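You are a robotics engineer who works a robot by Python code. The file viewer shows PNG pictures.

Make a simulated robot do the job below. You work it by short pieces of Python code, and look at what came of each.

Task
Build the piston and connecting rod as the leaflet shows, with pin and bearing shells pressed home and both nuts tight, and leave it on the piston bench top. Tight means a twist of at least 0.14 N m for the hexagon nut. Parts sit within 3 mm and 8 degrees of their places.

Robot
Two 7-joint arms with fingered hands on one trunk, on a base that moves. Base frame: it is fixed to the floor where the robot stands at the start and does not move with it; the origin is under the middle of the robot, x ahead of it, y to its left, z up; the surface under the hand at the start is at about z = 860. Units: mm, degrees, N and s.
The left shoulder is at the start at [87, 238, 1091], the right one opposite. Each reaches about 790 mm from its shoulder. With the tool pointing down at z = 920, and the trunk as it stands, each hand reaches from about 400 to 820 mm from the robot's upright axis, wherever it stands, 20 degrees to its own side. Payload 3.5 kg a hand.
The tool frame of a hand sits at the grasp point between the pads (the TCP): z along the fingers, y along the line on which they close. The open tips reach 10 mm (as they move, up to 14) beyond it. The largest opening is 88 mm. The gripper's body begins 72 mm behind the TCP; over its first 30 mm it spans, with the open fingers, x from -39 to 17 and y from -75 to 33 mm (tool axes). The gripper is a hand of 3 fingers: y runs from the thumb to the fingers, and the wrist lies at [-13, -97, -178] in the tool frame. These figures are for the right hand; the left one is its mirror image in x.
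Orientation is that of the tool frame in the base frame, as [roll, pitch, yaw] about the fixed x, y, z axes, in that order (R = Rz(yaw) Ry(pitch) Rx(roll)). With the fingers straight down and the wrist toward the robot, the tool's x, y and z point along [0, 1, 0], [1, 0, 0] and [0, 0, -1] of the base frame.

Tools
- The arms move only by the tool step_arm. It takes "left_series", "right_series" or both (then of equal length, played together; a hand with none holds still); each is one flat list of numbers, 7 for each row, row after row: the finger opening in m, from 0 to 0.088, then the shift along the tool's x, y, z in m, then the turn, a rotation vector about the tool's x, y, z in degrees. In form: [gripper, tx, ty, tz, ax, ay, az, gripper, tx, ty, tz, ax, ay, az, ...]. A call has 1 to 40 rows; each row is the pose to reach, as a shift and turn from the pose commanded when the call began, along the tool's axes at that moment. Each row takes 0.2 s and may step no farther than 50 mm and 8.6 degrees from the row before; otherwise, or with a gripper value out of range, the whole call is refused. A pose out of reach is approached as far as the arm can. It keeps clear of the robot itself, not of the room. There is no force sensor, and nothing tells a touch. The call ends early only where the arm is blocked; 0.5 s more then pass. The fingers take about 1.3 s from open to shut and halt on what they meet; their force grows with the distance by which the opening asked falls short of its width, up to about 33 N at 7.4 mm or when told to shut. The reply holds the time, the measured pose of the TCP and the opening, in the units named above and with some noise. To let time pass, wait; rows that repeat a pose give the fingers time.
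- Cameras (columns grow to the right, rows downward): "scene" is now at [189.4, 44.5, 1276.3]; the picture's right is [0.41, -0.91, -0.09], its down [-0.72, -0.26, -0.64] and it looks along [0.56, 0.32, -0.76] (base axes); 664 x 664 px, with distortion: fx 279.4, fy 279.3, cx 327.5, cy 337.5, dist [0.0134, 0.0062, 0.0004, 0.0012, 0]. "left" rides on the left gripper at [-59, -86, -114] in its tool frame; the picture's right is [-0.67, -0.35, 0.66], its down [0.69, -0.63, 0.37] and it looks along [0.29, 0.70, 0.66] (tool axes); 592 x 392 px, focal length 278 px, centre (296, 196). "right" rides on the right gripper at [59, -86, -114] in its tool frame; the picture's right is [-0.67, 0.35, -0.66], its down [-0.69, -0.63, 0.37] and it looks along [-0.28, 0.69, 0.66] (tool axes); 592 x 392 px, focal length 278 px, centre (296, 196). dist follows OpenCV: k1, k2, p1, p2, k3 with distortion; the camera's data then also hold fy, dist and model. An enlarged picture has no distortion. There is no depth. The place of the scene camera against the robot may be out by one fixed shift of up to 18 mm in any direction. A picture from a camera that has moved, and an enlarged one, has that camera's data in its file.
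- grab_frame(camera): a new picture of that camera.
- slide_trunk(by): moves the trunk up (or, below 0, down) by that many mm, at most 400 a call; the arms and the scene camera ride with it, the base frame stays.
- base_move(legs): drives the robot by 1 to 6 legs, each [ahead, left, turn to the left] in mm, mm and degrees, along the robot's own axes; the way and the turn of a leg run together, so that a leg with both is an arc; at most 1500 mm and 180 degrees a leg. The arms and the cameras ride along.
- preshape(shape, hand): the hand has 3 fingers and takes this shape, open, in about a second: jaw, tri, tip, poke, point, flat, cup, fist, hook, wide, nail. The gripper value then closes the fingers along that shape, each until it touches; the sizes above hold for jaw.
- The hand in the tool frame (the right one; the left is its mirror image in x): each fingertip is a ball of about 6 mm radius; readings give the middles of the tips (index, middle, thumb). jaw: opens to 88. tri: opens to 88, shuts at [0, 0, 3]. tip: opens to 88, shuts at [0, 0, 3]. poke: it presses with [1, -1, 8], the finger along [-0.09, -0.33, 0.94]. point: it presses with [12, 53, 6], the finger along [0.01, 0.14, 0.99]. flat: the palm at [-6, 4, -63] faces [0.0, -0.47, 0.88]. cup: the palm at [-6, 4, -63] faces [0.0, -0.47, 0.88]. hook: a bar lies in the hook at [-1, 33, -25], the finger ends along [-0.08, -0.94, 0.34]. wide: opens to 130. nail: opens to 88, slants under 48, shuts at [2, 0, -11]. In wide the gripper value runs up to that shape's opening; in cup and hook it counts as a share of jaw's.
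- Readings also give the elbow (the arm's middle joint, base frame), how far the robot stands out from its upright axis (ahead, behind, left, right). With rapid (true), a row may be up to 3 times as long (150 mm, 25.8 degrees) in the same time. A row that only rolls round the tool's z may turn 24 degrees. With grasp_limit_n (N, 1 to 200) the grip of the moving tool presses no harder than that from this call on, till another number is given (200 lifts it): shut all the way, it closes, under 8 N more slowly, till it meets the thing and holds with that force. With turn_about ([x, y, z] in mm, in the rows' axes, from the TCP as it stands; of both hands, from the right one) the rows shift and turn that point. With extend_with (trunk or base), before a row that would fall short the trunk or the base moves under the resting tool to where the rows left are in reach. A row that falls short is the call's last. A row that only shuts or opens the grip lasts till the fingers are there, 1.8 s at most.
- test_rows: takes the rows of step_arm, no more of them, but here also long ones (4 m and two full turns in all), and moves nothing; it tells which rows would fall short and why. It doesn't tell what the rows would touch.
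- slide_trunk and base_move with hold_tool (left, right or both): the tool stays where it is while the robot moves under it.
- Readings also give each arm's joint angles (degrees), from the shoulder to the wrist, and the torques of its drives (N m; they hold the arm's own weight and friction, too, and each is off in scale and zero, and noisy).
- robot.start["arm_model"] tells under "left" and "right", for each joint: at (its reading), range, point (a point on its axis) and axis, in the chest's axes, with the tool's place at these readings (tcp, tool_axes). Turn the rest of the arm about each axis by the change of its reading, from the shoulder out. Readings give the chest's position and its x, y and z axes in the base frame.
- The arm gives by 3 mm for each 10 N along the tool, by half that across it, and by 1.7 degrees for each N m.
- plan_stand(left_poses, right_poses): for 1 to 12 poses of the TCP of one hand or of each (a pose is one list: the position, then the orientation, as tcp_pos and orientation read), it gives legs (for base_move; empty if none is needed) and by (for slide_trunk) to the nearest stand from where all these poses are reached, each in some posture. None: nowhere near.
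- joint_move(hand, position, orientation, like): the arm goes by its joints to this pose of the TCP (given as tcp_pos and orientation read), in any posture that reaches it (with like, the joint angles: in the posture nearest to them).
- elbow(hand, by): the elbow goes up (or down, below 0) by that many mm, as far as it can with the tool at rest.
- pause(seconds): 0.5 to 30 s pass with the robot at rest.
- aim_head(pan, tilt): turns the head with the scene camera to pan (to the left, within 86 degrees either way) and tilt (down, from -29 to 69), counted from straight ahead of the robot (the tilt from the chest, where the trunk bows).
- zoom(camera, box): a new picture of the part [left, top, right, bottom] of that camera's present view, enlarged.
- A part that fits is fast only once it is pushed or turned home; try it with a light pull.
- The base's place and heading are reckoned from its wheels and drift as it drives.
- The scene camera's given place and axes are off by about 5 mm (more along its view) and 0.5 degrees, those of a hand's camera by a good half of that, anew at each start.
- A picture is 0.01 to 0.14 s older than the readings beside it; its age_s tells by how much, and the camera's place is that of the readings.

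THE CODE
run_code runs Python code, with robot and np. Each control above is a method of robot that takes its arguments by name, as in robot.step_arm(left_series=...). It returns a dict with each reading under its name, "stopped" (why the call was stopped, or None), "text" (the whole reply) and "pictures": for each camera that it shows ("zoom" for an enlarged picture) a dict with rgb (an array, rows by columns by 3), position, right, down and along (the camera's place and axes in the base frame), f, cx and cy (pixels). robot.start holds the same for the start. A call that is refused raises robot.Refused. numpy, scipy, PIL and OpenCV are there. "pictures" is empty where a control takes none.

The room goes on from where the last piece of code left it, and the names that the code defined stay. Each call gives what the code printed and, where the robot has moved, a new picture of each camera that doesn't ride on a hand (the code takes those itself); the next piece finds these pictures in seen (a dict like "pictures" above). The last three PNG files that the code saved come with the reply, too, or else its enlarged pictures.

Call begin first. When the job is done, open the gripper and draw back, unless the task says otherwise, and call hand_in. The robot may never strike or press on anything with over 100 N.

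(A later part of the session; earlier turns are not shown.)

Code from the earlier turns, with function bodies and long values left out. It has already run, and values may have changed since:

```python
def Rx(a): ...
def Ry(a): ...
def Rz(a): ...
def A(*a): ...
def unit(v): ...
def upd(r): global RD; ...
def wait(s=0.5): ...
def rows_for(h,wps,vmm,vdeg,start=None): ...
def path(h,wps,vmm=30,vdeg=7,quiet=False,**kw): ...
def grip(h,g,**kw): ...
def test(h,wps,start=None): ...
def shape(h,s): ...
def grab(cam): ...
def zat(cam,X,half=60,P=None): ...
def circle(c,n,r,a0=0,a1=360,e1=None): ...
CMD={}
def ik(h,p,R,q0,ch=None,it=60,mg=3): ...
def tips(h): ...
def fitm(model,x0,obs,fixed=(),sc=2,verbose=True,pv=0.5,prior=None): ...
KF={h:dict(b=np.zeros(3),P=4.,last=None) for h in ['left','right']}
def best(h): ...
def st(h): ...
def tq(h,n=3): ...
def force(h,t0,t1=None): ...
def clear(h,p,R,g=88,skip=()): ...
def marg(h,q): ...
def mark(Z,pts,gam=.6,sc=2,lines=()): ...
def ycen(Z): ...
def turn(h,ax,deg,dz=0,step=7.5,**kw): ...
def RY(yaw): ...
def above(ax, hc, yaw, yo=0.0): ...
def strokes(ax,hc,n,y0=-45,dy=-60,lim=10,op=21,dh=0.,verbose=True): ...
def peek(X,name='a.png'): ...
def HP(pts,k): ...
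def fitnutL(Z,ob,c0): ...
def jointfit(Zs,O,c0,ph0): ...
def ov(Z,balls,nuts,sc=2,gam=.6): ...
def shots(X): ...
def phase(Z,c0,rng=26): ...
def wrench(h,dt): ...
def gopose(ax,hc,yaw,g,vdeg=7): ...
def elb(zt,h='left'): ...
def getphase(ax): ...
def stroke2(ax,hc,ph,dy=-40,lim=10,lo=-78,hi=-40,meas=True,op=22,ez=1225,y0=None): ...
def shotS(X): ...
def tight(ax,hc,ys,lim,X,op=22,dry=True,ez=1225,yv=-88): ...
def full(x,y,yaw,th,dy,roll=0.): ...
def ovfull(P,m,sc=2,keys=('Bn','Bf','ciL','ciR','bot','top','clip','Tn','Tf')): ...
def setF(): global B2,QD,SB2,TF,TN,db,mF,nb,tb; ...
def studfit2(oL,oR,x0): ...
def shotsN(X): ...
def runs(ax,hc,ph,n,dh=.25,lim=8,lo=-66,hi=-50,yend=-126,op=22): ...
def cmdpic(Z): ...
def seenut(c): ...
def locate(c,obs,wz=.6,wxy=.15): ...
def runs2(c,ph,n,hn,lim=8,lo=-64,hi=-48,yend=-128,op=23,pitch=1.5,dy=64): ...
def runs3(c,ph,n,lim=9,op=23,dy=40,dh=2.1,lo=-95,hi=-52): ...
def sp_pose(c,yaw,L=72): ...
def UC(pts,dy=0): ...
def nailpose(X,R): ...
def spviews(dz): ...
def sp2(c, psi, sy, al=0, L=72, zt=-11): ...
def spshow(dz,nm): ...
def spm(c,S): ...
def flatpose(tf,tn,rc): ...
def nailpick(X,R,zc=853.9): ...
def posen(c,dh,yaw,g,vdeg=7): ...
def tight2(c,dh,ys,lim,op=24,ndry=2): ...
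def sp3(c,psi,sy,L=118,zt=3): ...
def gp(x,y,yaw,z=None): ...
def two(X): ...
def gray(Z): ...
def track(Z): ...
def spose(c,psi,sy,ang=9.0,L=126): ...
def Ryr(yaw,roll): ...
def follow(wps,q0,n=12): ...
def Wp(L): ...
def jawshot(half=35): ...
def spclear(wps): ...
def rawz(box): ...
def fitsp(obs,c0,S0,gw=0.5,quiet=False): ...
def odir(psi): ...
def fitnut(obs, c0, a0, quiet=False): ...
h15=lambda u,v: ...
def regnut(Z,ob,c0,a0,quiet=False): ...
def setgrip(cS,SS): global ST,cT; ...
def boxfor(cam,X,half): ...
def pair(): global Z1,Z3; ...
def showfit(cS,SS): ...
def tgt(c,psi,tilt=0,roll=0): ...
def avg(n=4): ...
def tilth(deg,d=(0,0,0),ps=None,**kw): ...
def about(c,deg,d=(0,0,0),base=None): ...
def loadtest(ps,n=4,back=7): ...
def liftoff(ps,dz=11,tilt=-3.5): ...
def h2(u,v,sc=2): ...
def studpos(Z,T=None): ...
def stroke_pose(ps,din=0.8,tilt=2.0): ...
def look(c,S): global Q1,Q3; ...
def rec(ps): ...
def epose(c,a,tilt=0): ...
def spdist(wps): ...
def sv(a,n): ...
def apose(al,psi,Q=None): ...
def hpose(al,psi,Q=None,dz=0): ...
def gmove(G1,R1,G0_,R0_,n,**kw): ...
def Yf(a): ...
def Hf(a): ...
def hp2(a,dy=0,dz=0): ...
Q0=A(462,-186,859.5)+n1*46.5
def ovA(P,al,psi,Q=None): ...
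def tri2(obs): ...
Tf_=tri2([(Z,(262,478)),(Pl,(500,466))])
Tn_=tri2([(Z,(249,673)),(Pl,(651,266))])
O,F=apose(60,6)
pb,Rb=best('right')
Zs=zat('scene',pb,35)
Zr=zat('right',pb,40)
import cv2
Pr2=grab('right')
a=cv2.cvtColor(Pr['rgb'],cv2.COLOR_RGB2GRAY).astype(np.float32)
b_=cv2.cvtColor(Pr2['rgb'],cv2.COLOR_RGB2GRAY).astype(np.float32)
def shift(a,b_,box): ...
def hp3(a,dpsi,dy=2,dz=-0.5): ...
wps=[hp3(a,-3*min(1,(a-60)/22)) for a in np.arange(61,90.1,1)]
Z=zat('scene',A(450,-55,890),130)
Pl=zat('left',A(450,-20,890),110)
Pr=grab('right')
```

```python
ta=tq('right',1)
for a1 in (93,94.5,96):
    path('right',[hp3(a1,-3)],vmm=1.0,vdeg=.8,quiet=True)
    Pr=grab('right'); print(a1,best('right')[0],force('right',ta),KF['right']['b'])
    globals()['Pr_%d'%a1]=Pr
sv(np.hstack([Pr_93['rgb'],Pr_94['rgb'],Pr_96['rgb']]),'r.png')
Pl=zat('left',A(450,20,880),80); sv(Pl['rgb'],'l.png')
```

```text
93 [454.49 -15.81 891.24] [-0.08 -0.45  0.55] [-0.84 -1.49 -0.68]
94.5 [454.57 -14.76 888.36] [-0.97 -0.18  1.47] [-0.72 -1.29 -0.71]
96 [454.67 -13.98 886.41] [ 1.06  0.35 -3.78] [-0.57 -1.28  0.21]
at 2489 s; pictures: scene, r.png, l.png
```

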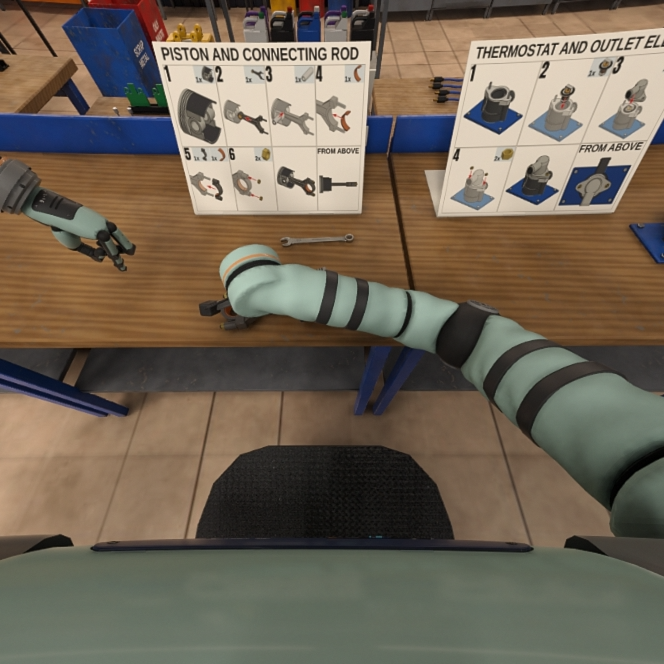

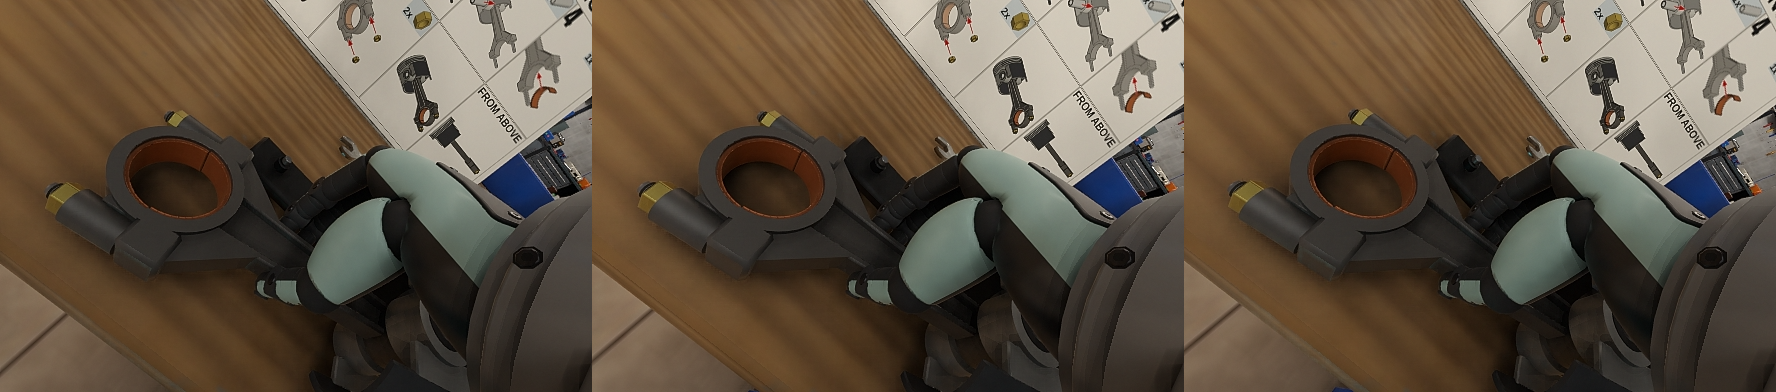

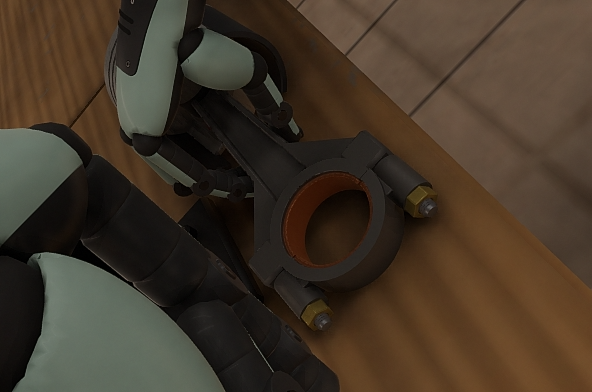

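```python
p,R=CMD['right']
path('right',[(p+A(0,0,-1.0),R,None)],vmm=.7,quiet=True)
print(force('right',ta))
grip('right',0,grasp_limit_n=10); wait(.5)
grip('right',0,grasp_limit_n=3); wait(.5)
p,R=CMD['right']
path('right',[(p,R,g) for g in (20,24,28,33,40)],quiet=True); wait(.5)
st('right'); print(tips('right'))
Pr=grab('right'); sv(Pr['rgb'],'r.png')
Pl=zat('left',A(450,0,880),90); sv(Pl['rgb'],'l.png')
```

```text
[-0.4  -0.79 -5.2 ]
right p [454.87 -13.76 885.57] z [ 0.02  0.03 -1.  ] y [1.   0.09 0.03] open 13.0 err [-0.   -0.8   0.69] filt [-0.38 -1.06  0.36] [-0.09 -0.1   0.2 ] q [62, 6, -60, 93, 54, -116, 113]
right p [454.87 -13.76 885.57] z [ 0.02  0.03 -1.  ] y [1.   0.09 0.03] open 15.8 err [ 0.08 -0.92  0.79] filt [-0.38 -1.06  0.36] [-0.09 -0.1   0.2 ] q [62, 6, -60, 93, 54, -116, 113]
right p [455.06 -13.95 885.55] z [ 0.02  0.03 -1.  ] y [1.   0.09 0.03] open 39.4 err [ 0.15 -1.64  0.29] filt [-0.18 -1.25  0.34] [-0.09 -0.1   0.2 ] q [62, 6, -60, 93, 54, -116, 113]
[[  4.8  26.2   3. ]
 [ -8.8  26.6   3.6]
 [  0.2 -27.6   2.9]]
at 2495 s; pictures: scene, r.png, l.png
```

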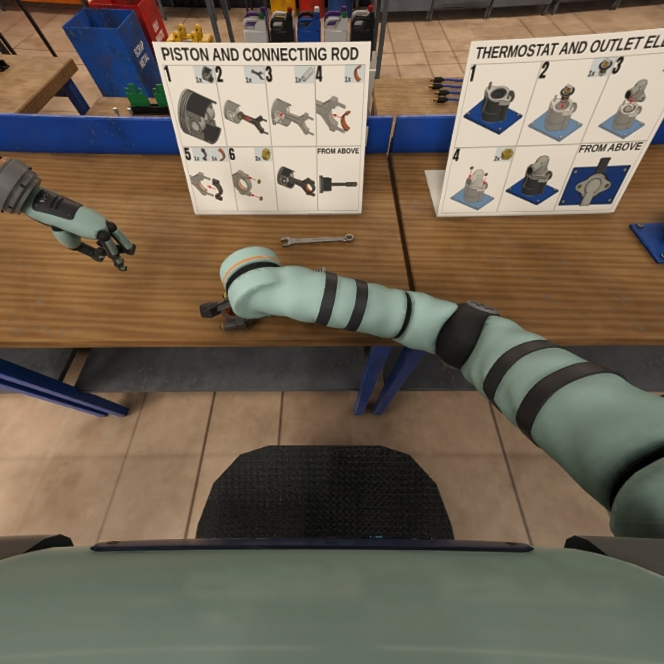

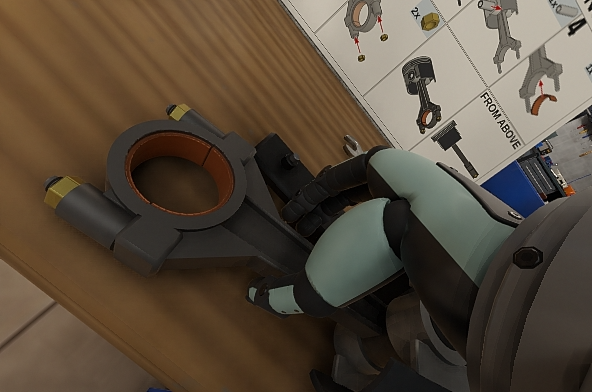

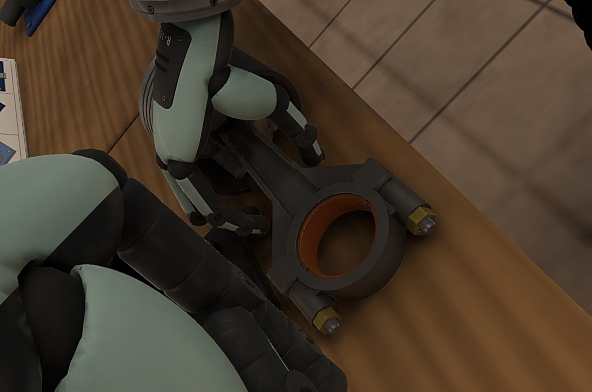

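```python
p,R=CMD['right']
Rd=np.c_[A(0,1,0),A(1,0,0),A(0,0,-1)]
wps=[(p+A(0,0,30),R,None),(p+A(0,0,120),R,None),(A(500,-230,1020),Rd,None)]
print(test('right',wps))
path('right',wps[:1],vmm=4,quiet=True)
path('right',wps[1:],vmm=18)
wait(1)
Z=zat('scene',A(450,-35,890),130); sv(mark(Z,[A(0,0,0)[None]],sc=2),'z.png')
Pr=grab('right'); sv(Pr['rgb'],'r.png')
Pl=zat('left',A(450,-30,890),100); sv(Pl['rgb'],'l.png')
```

```text
every row is in reach
right fingertips at the last pose, as now bent (base frame): [[539.0, 103.0, 1017.0], [542.0, 89.0, 1016.0], [488.0, 88.0, 1017.0]]
right p [ 499.15 -231.77 1020.41] z [-0.  0. -1.] y [ 1.    0.01 -0.  ] open 39.4 err [-0.96 -1.9   0.5 ] filt [-0.85 -1.77  0.41] [0.1 0.2 0.3] q [68, 45, -45, 117, 88, -124, 112]
at 2502 s; pictures: scene, z.png, r.png, l.png
```

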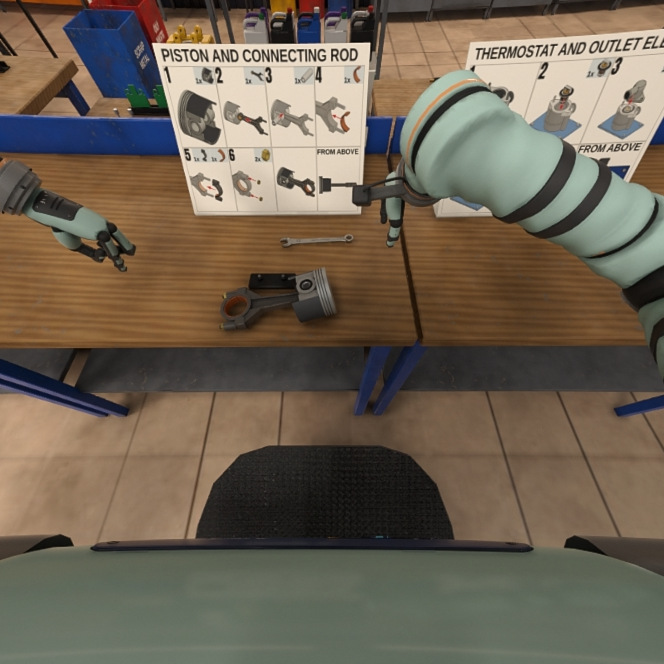

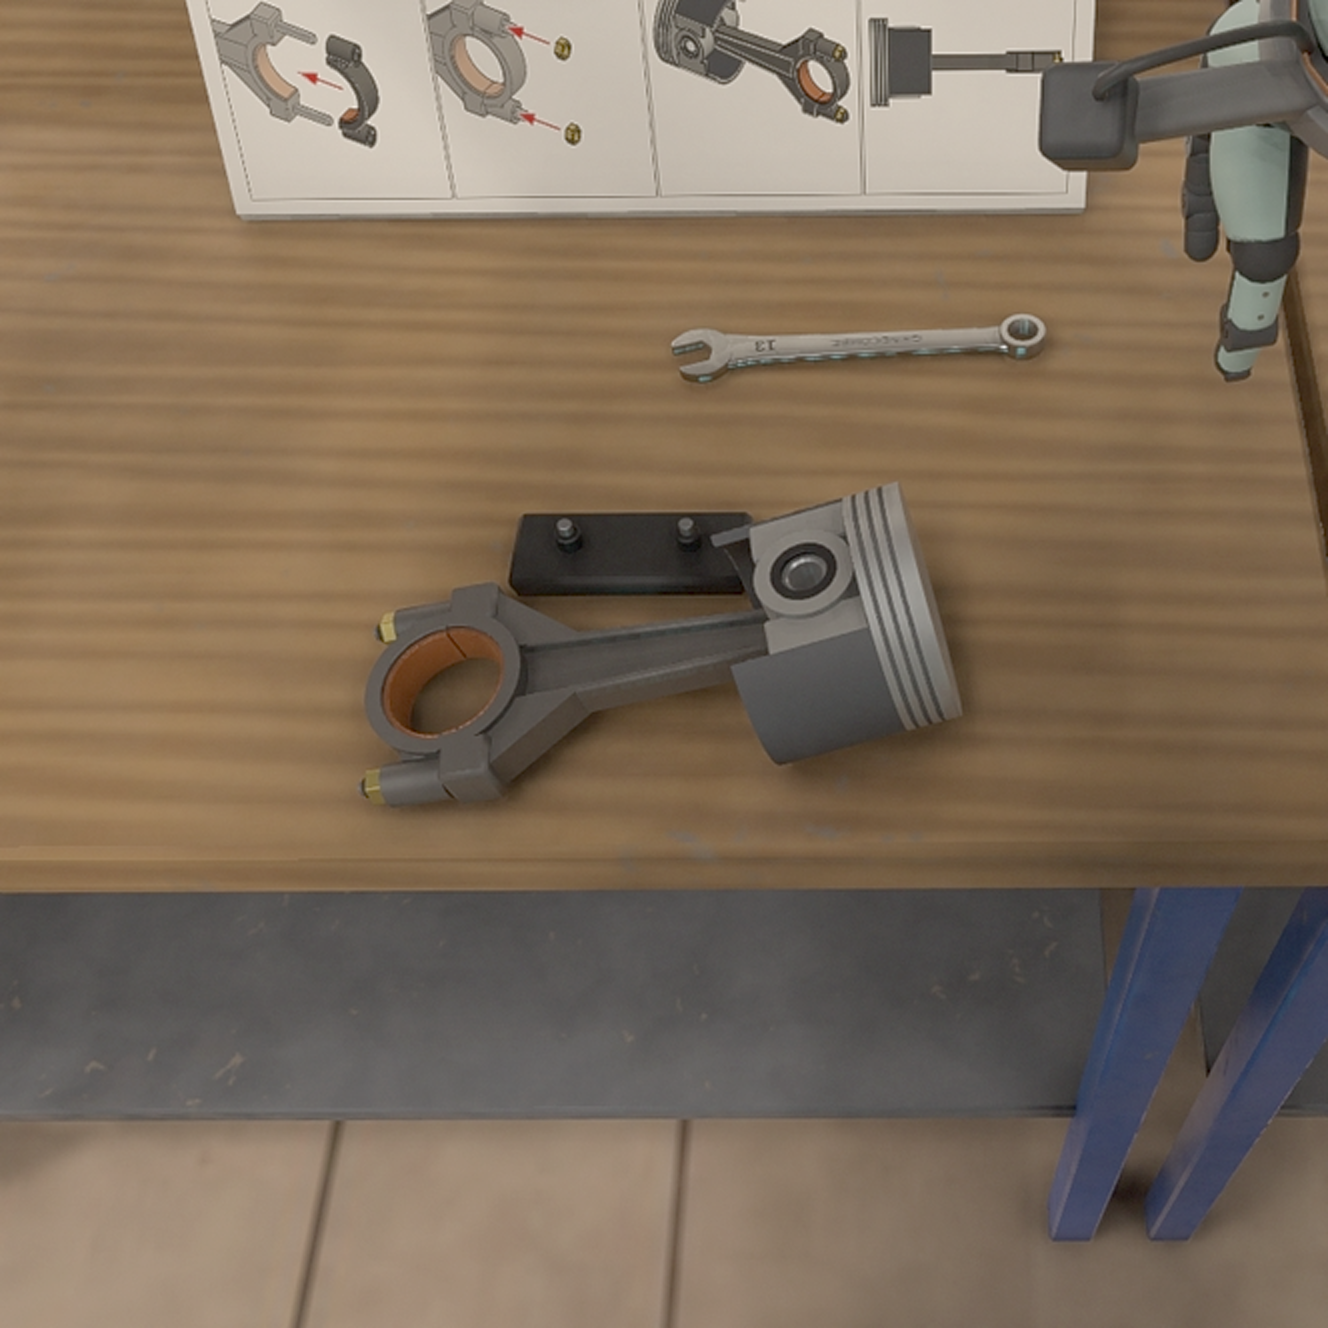

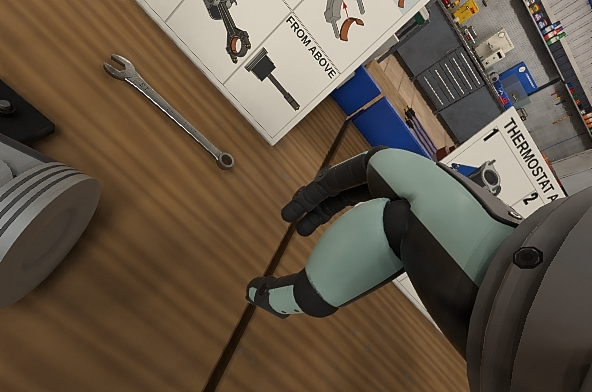

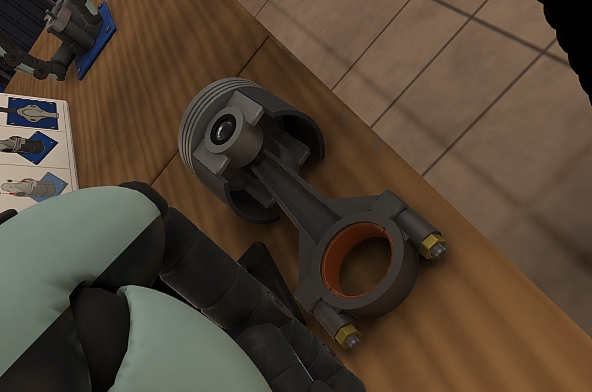

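```python
Zp=zat('scene',A(460,-105,910),60); sv(mark(Zp,[A(0,0,0)[None]],sc=2),'z.png')
Lp=zat('left',A(460,-100,912),55); sv(mark(Lp,[A(0,0,0)[None]],sc=2),'l.png')
Zb_=zat('scene',A(445,40,880),60); sv(mark(Zb_,[A(0,0,0)[None]],sc=2),'b.png')
```

```text
at 2502 s; pictures: z.png, l.png, b.png
```

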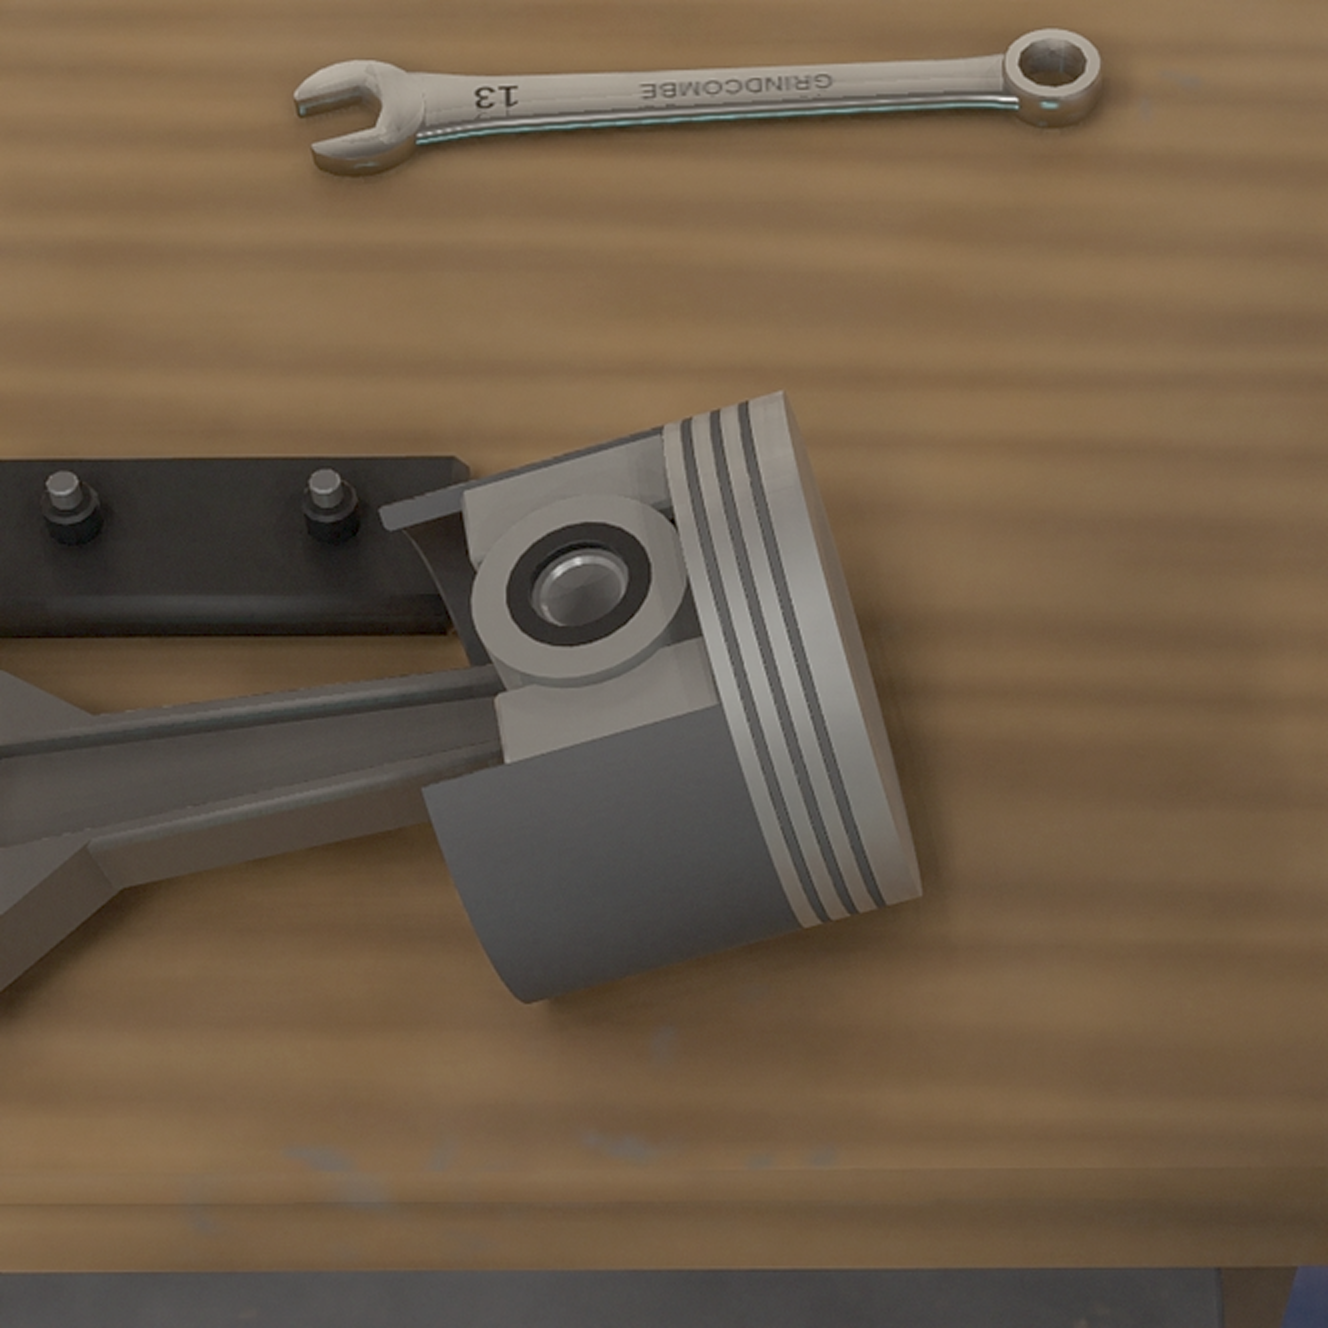

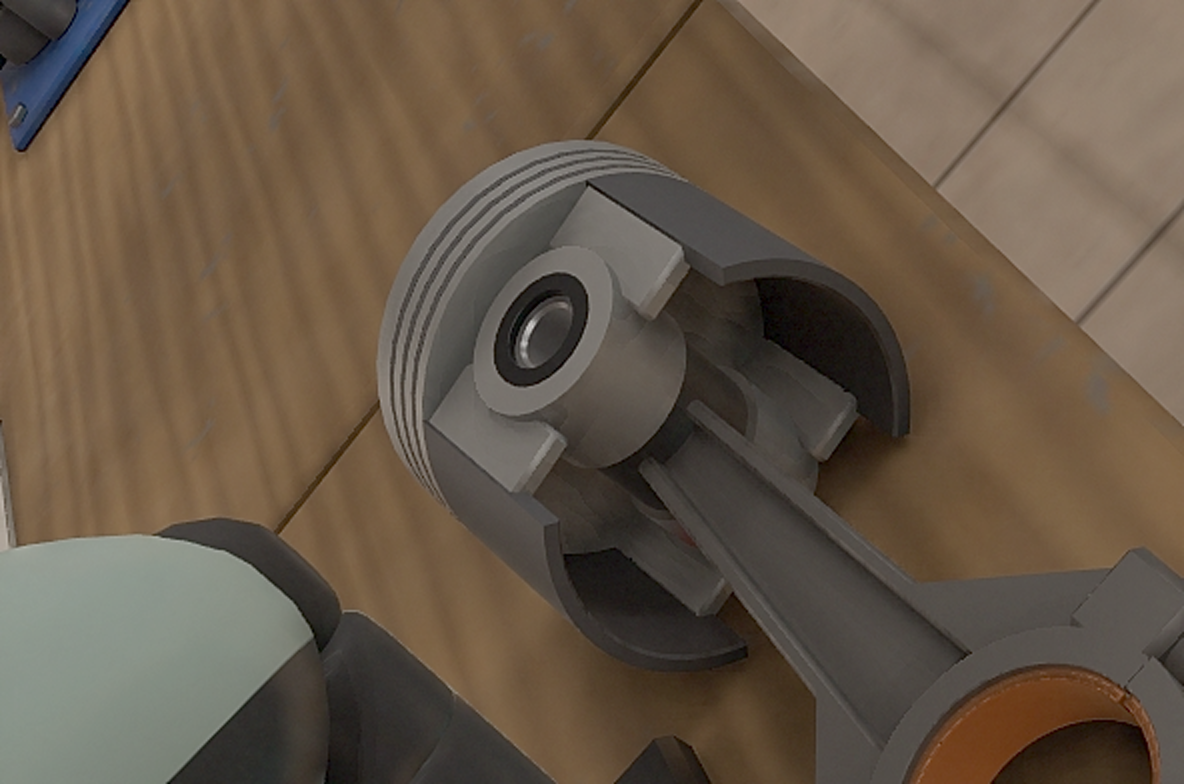

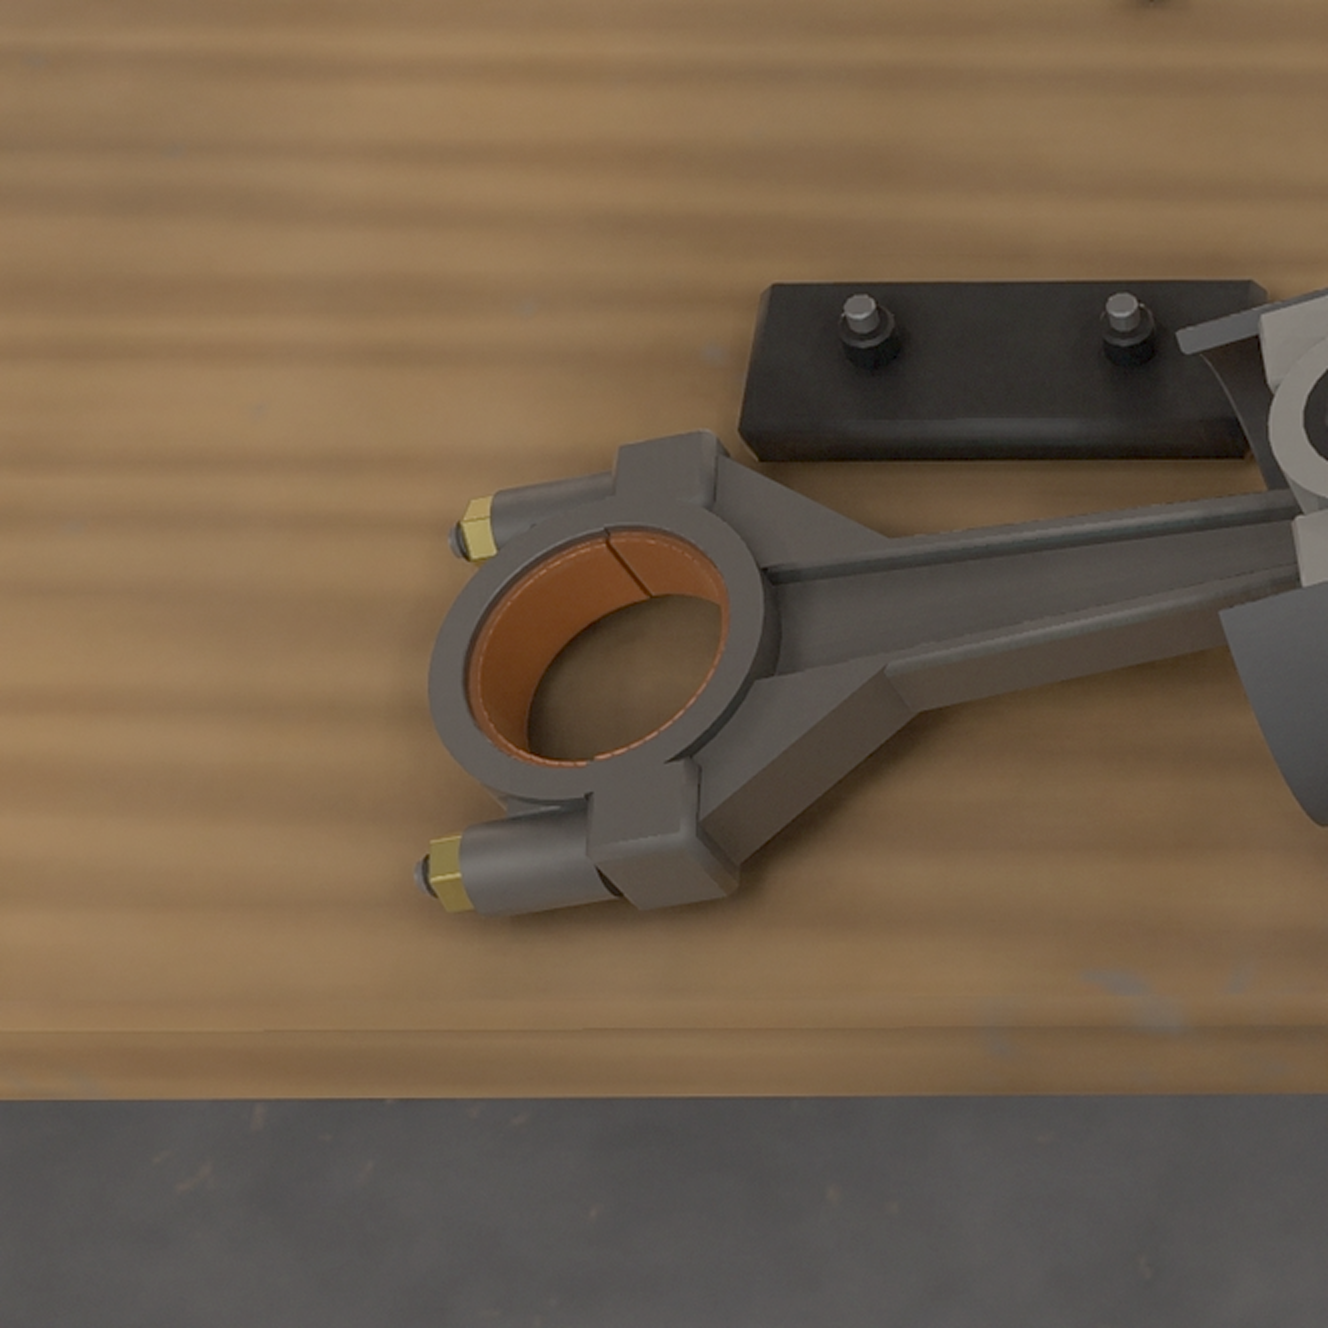

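```python
def lie(x,y,z,psi,al,ro,th,tl,dy,a,d1,d2,w):
    F=Rz(psi)@Rx(-al)@Rz(ro); c=A(x,y,z); P=lambda t,n,d: c+F@A(t,n,d-39.8); b=np.sqrt(45**2-a*a)
    S=F@Ry(th)@Rx(-tl); B=c+F@A(0,dy,0)+S@A(0,0,149)
    return dict(nt=P(-a,-b,d2),ft=P(a,-b,d2),nb=P(-a,b,d2),fb=P(a,b,d2),nt1=P(-a,-b,d1),ft1=P(a,-b,d1),ring=P(0,-w,39.8),
      belt=circle(P(0,0,d1),F[:,2],45),crown=circle(P(0,0,0),F[:,2],45),
      co=circle(B+S@A(0,-11,0),S[:,1],31.4),ci=circle(B+S@A(0,-11,0),S[:,1],25.1),Tf=B+S@A(36,0,35.3),Tn=B+S@A(-36,0,35.3))
obs=[(Zp,'nt',[(423,789)]),(Zp,'ft',[(381,510)]),(Zp,'nt1',[(720,704)]),(Zp,'ft1',[(665,427)]),(Zp,'ring',[(579,583)]),
 (Zp,'belt',[(682,540),(702,635),(805,926)]),(Zp,'crown',[(783,391),(921,894)]),
 (Lp,'nt',[(724,268)]),(Lp,'ft',[(556,523)]),(Lp,'nb',[(907,433)]),(Lp,'fb',[(747,655)]),(Lp,'nt1',[(587,184)]),(Lp,'ft1',[(427,422)]),(Lp,'ring',[(541,329)]),
 (Zb_,'co',[(430,690),(480,562),(620,507),(763,600),(700,745),(560,800)]),(Zb_,'ci',[(467,685),(520,565),(610,527),(731,620),(670,738),(570,768)]),
 (Zb_,'Tf',[(452,542)]),(Zb_,'Tn',[(419,877)]),(Pl,'Tn',[(878,502)]),(Pl,'Tf',[(702,682)])]
x0=dict(x=460.,y=-100.,z=901.,psi=8.,al=100.,ro=0.,th=3.,tl=0.,dy=0.,a=34.,d1=18.,d2=63.,w=32.)
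LS=fitm(lie,x0,obs,pv=3.0,prior={'dy':1.0})
m=lie(**LS)
sv(mark(Z,[np.atleast_2d(m[k])[::3] for k in ('belt','crown','co','ci','Tf','Tn','nt','ft','ring')],sc=2),'z.png')
```

```text
code428:2: RuntimeWarning: invalid value encountered in sqrt
  F=Rz(psi)@Rx(-al)@Rz(ro); c=A(x,y,z); P=lambda t,n,d: c+F@A(t,n,d-39.8); b=np.sqrt(45**2-a*a)
x=455.81(2.13), y=-100.01(2.18), z=900.54(2.42), psi=10.52(0.10), al=101.34(0.13), ro=0.02(0.08), th=5.79(0.10), tl=-3.92(0.26), dy=5.28(0.64), a=29.64(0.06), d1=20.67(0.14), d2=71.14(0.14), w=37.14(0.18)
rms [('nt', 0.27), ('ft', 0.21), ('nt1', 0.5), ('ft1', 0.26), ('ring', 0.34), ('belt', 0.33), ('crown', 0.17), ('nt', 0.17), ('ft', 1.37), ('nb', 0.22), ('fb', 0.15), ('nt1', 0.17), ('ft1', 0.13), ('ring', 0.11), ('co', 0.92), ('ci', 0.68), ('Tf', 0.13), ('Tn', 0.28), ('Tn', 0.1), ('Tf', 1.49)] views [[0.3, -1.4, -3.5], [-0.3, 1.4, 3.5]]
at 2502 s; pictures: z.png
```

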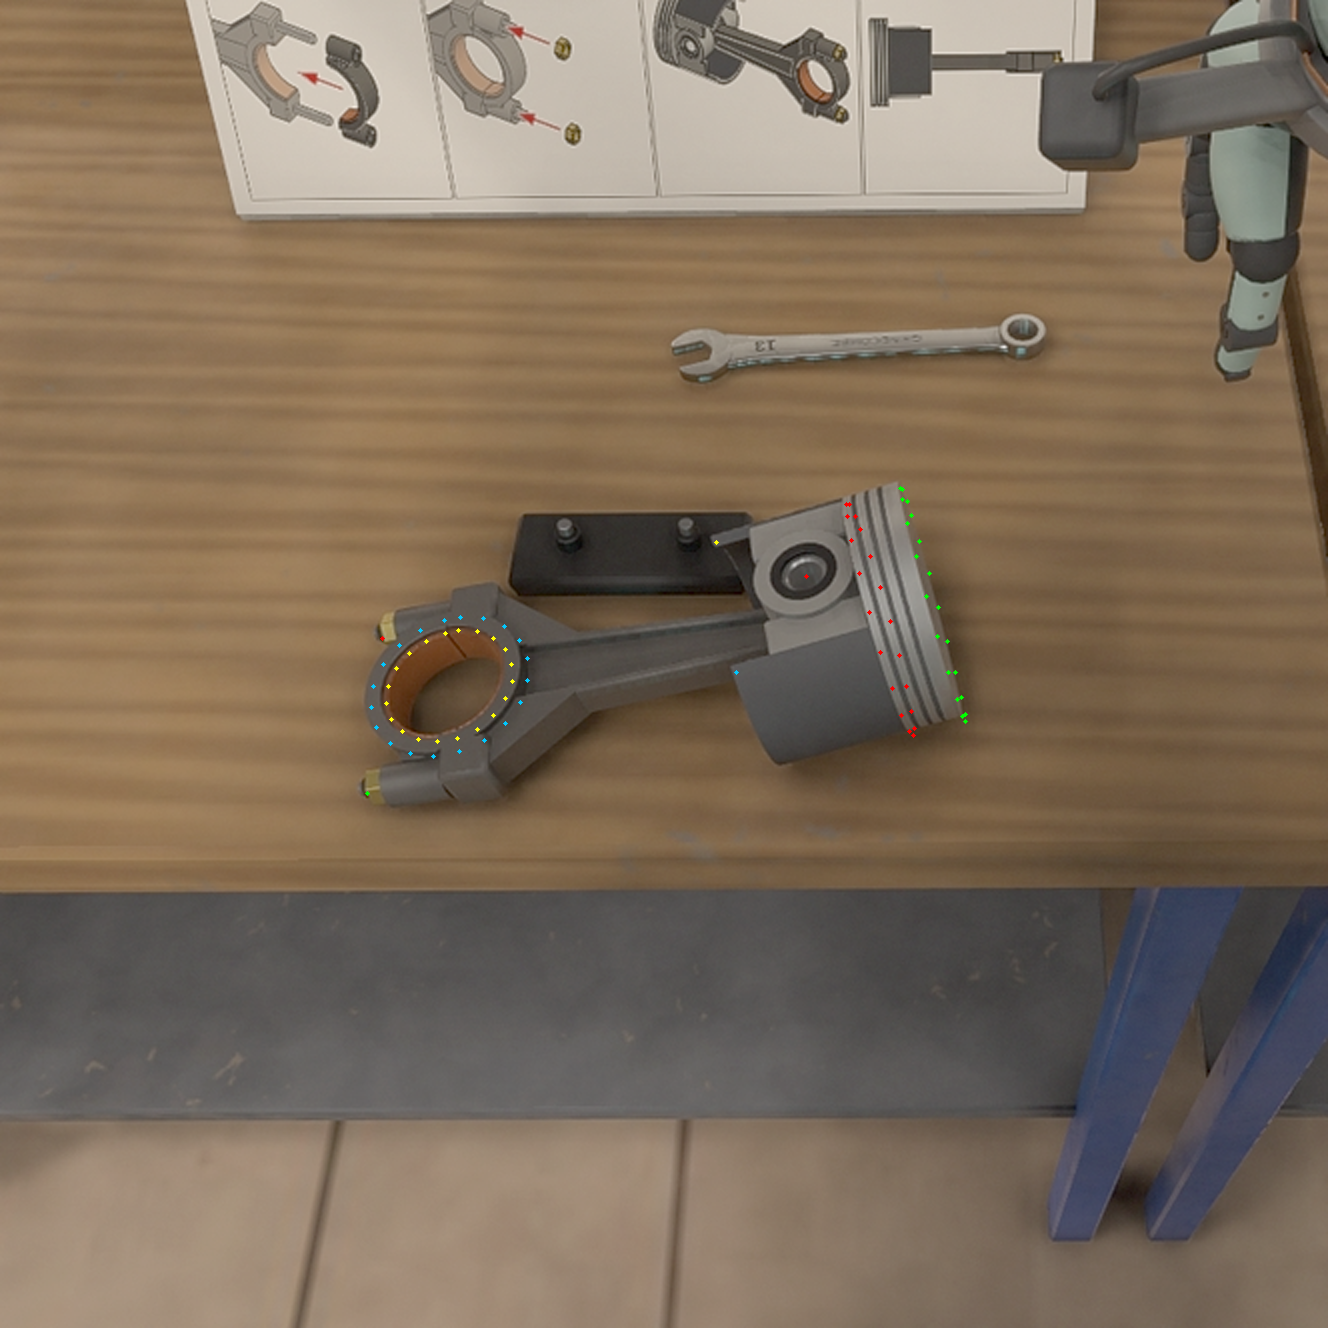

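```python
shape('right','poke') if shape.__code__.co_varnames[0] in ('h','hand') else shape('poke','right')
wait(1); print(tips('right'))
Fp=Rz(10.5)@Rx(-101.3); cP=A(456,-100,900); ctc=cP+Fp@A(-38,0,-39.8); dP=Fp[:,2]; dH=unit(A(dP[0],dP[1],0))
be=35
zR=Rz(10.5)@A(0,np.cos(np.radians(be)),-np.sin(np.radians(be))); yR=Rz(10.5)@A(1,0,0); RR=np.c_[np.cross(yR,zR),yR,zR]
tipR=tips('right')[0]
pT=ctc-dP*6-RR@tipR      # TCP at first touch
print(ctc,pT)
wps=[(pT-dH*80+A(0,0,70),RR,None),(pT-dH*25+A(0,0,5),RR,None),(pT-dH*8,RR,None)]
print(test('right',wps))
q=np.array(RD['right_joint angles'],float)
for p_,R_,g_ in rows_for('right',wps,40,12):
    q,ok=ik('right',p_,R_,q); print(p_.round(0),ok,np.round(q),round(float(marg('right',q)),1),clear('right',p_,R_,10,skip=('rod','piston')))
```

```text
[[  1.7   0.4   3.5]
 [ -6.5  -2.9 -38.8]
 [  4.8  -2.9 -34.7]]
[ 425.75 -145.3   907.8 ] [ 427.13 -154.94  909.59]
every row is in reach
right fingertips at the last pose, as now bent (base frame): [[432.0, 150.0, 909.0], [442.0, 111.0, 926.0], [439.0, 121.0, 933.0]]
[ 488. -231. 1012.] True [  59.   46.  -38.  120.   84. -112.  105.] 24.4 (139.1, 'table')
[ 477. -231. 1004.] True [  49.   47.  -30.  122.   81. -100.   97.] 21.8 (129.4, 'table')
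[ 465. -232.  996.] True [ 40.  47. -24. 123.  80. -87.  88.] 20.7 (120.1, 'table')
[ 453. -233.  988.] True [ 31.  45. -18. 123.  83. -76.  78.] 21.2 (111.1, 'table')
[ 442. -234.  980.] True [ 23.  43. -14. 121.  88. -66.  66.] 23.2 (102.5, 'table')
[ 438. -216.  958.] True [ 21.  39. -16. 120.  83. -65.  65.] 23.9 (80.8, 'table')
[ 435. -198.  936.] True [ 20.  35. -19. 119.  79. -63.  64.] 25.1 (59.2, 'table')
[ 432. -180.  915.] True [ 19.  32. -22. 117.  74. -62.  62.] 26.8 (37.5, 'table')
[ 429. -163.  910.] True [ 19.  29. -23. 117.  71. -62.  64.] 27.0 (32.5, 'table')
at 2504 s; pictures: scene
```

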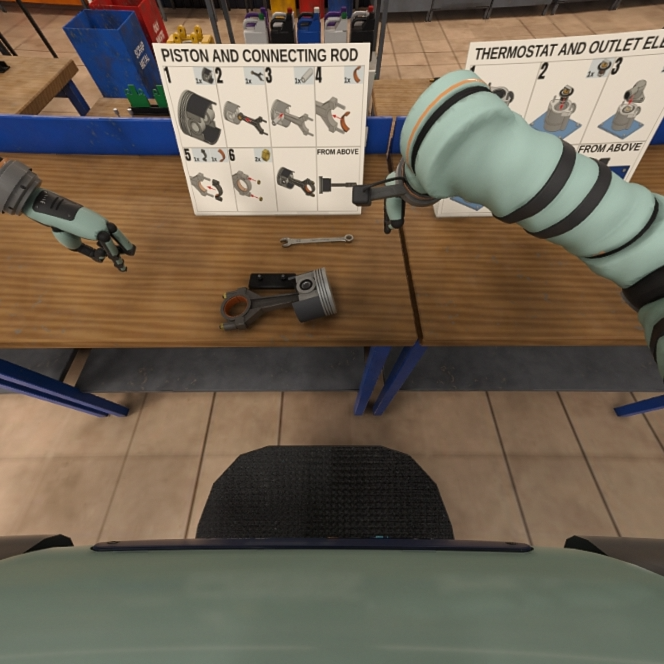

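```python
path('right',wps[:1],vmm=15,vdeg=6,quiet=True)
path('right',wps[1:],vmm=6,vdeg=4)
wait(.5)
Zr0=zat('scene',A(450,-45,890),110); sv(mark(Zr0,[A(0,0,0)[None]],sc=2),'z.png')
Pr=grab('right'); sv(Pr['rgb'],'r.png')
Ll0=zat('left',A(450,-30,890),80); sv(mark(Ll0,[A(0,0,0)[None]],sc=2),'l.png')
```

```text
right p [ 428.6  -163.49  909.77] z [-0.15  0.81 -0.57] y [ 0.98  0.18 -0.  ] open 0.0 err [ 0.08 -0.46  0.21] filt [ 0.01 -0.69  0.18] [-0.03  0.17  0.05] q [19, 29, -23, 118, 71, -63, 63]
at 2512 s; pictures: scene, z.png, r.png, l.png
```

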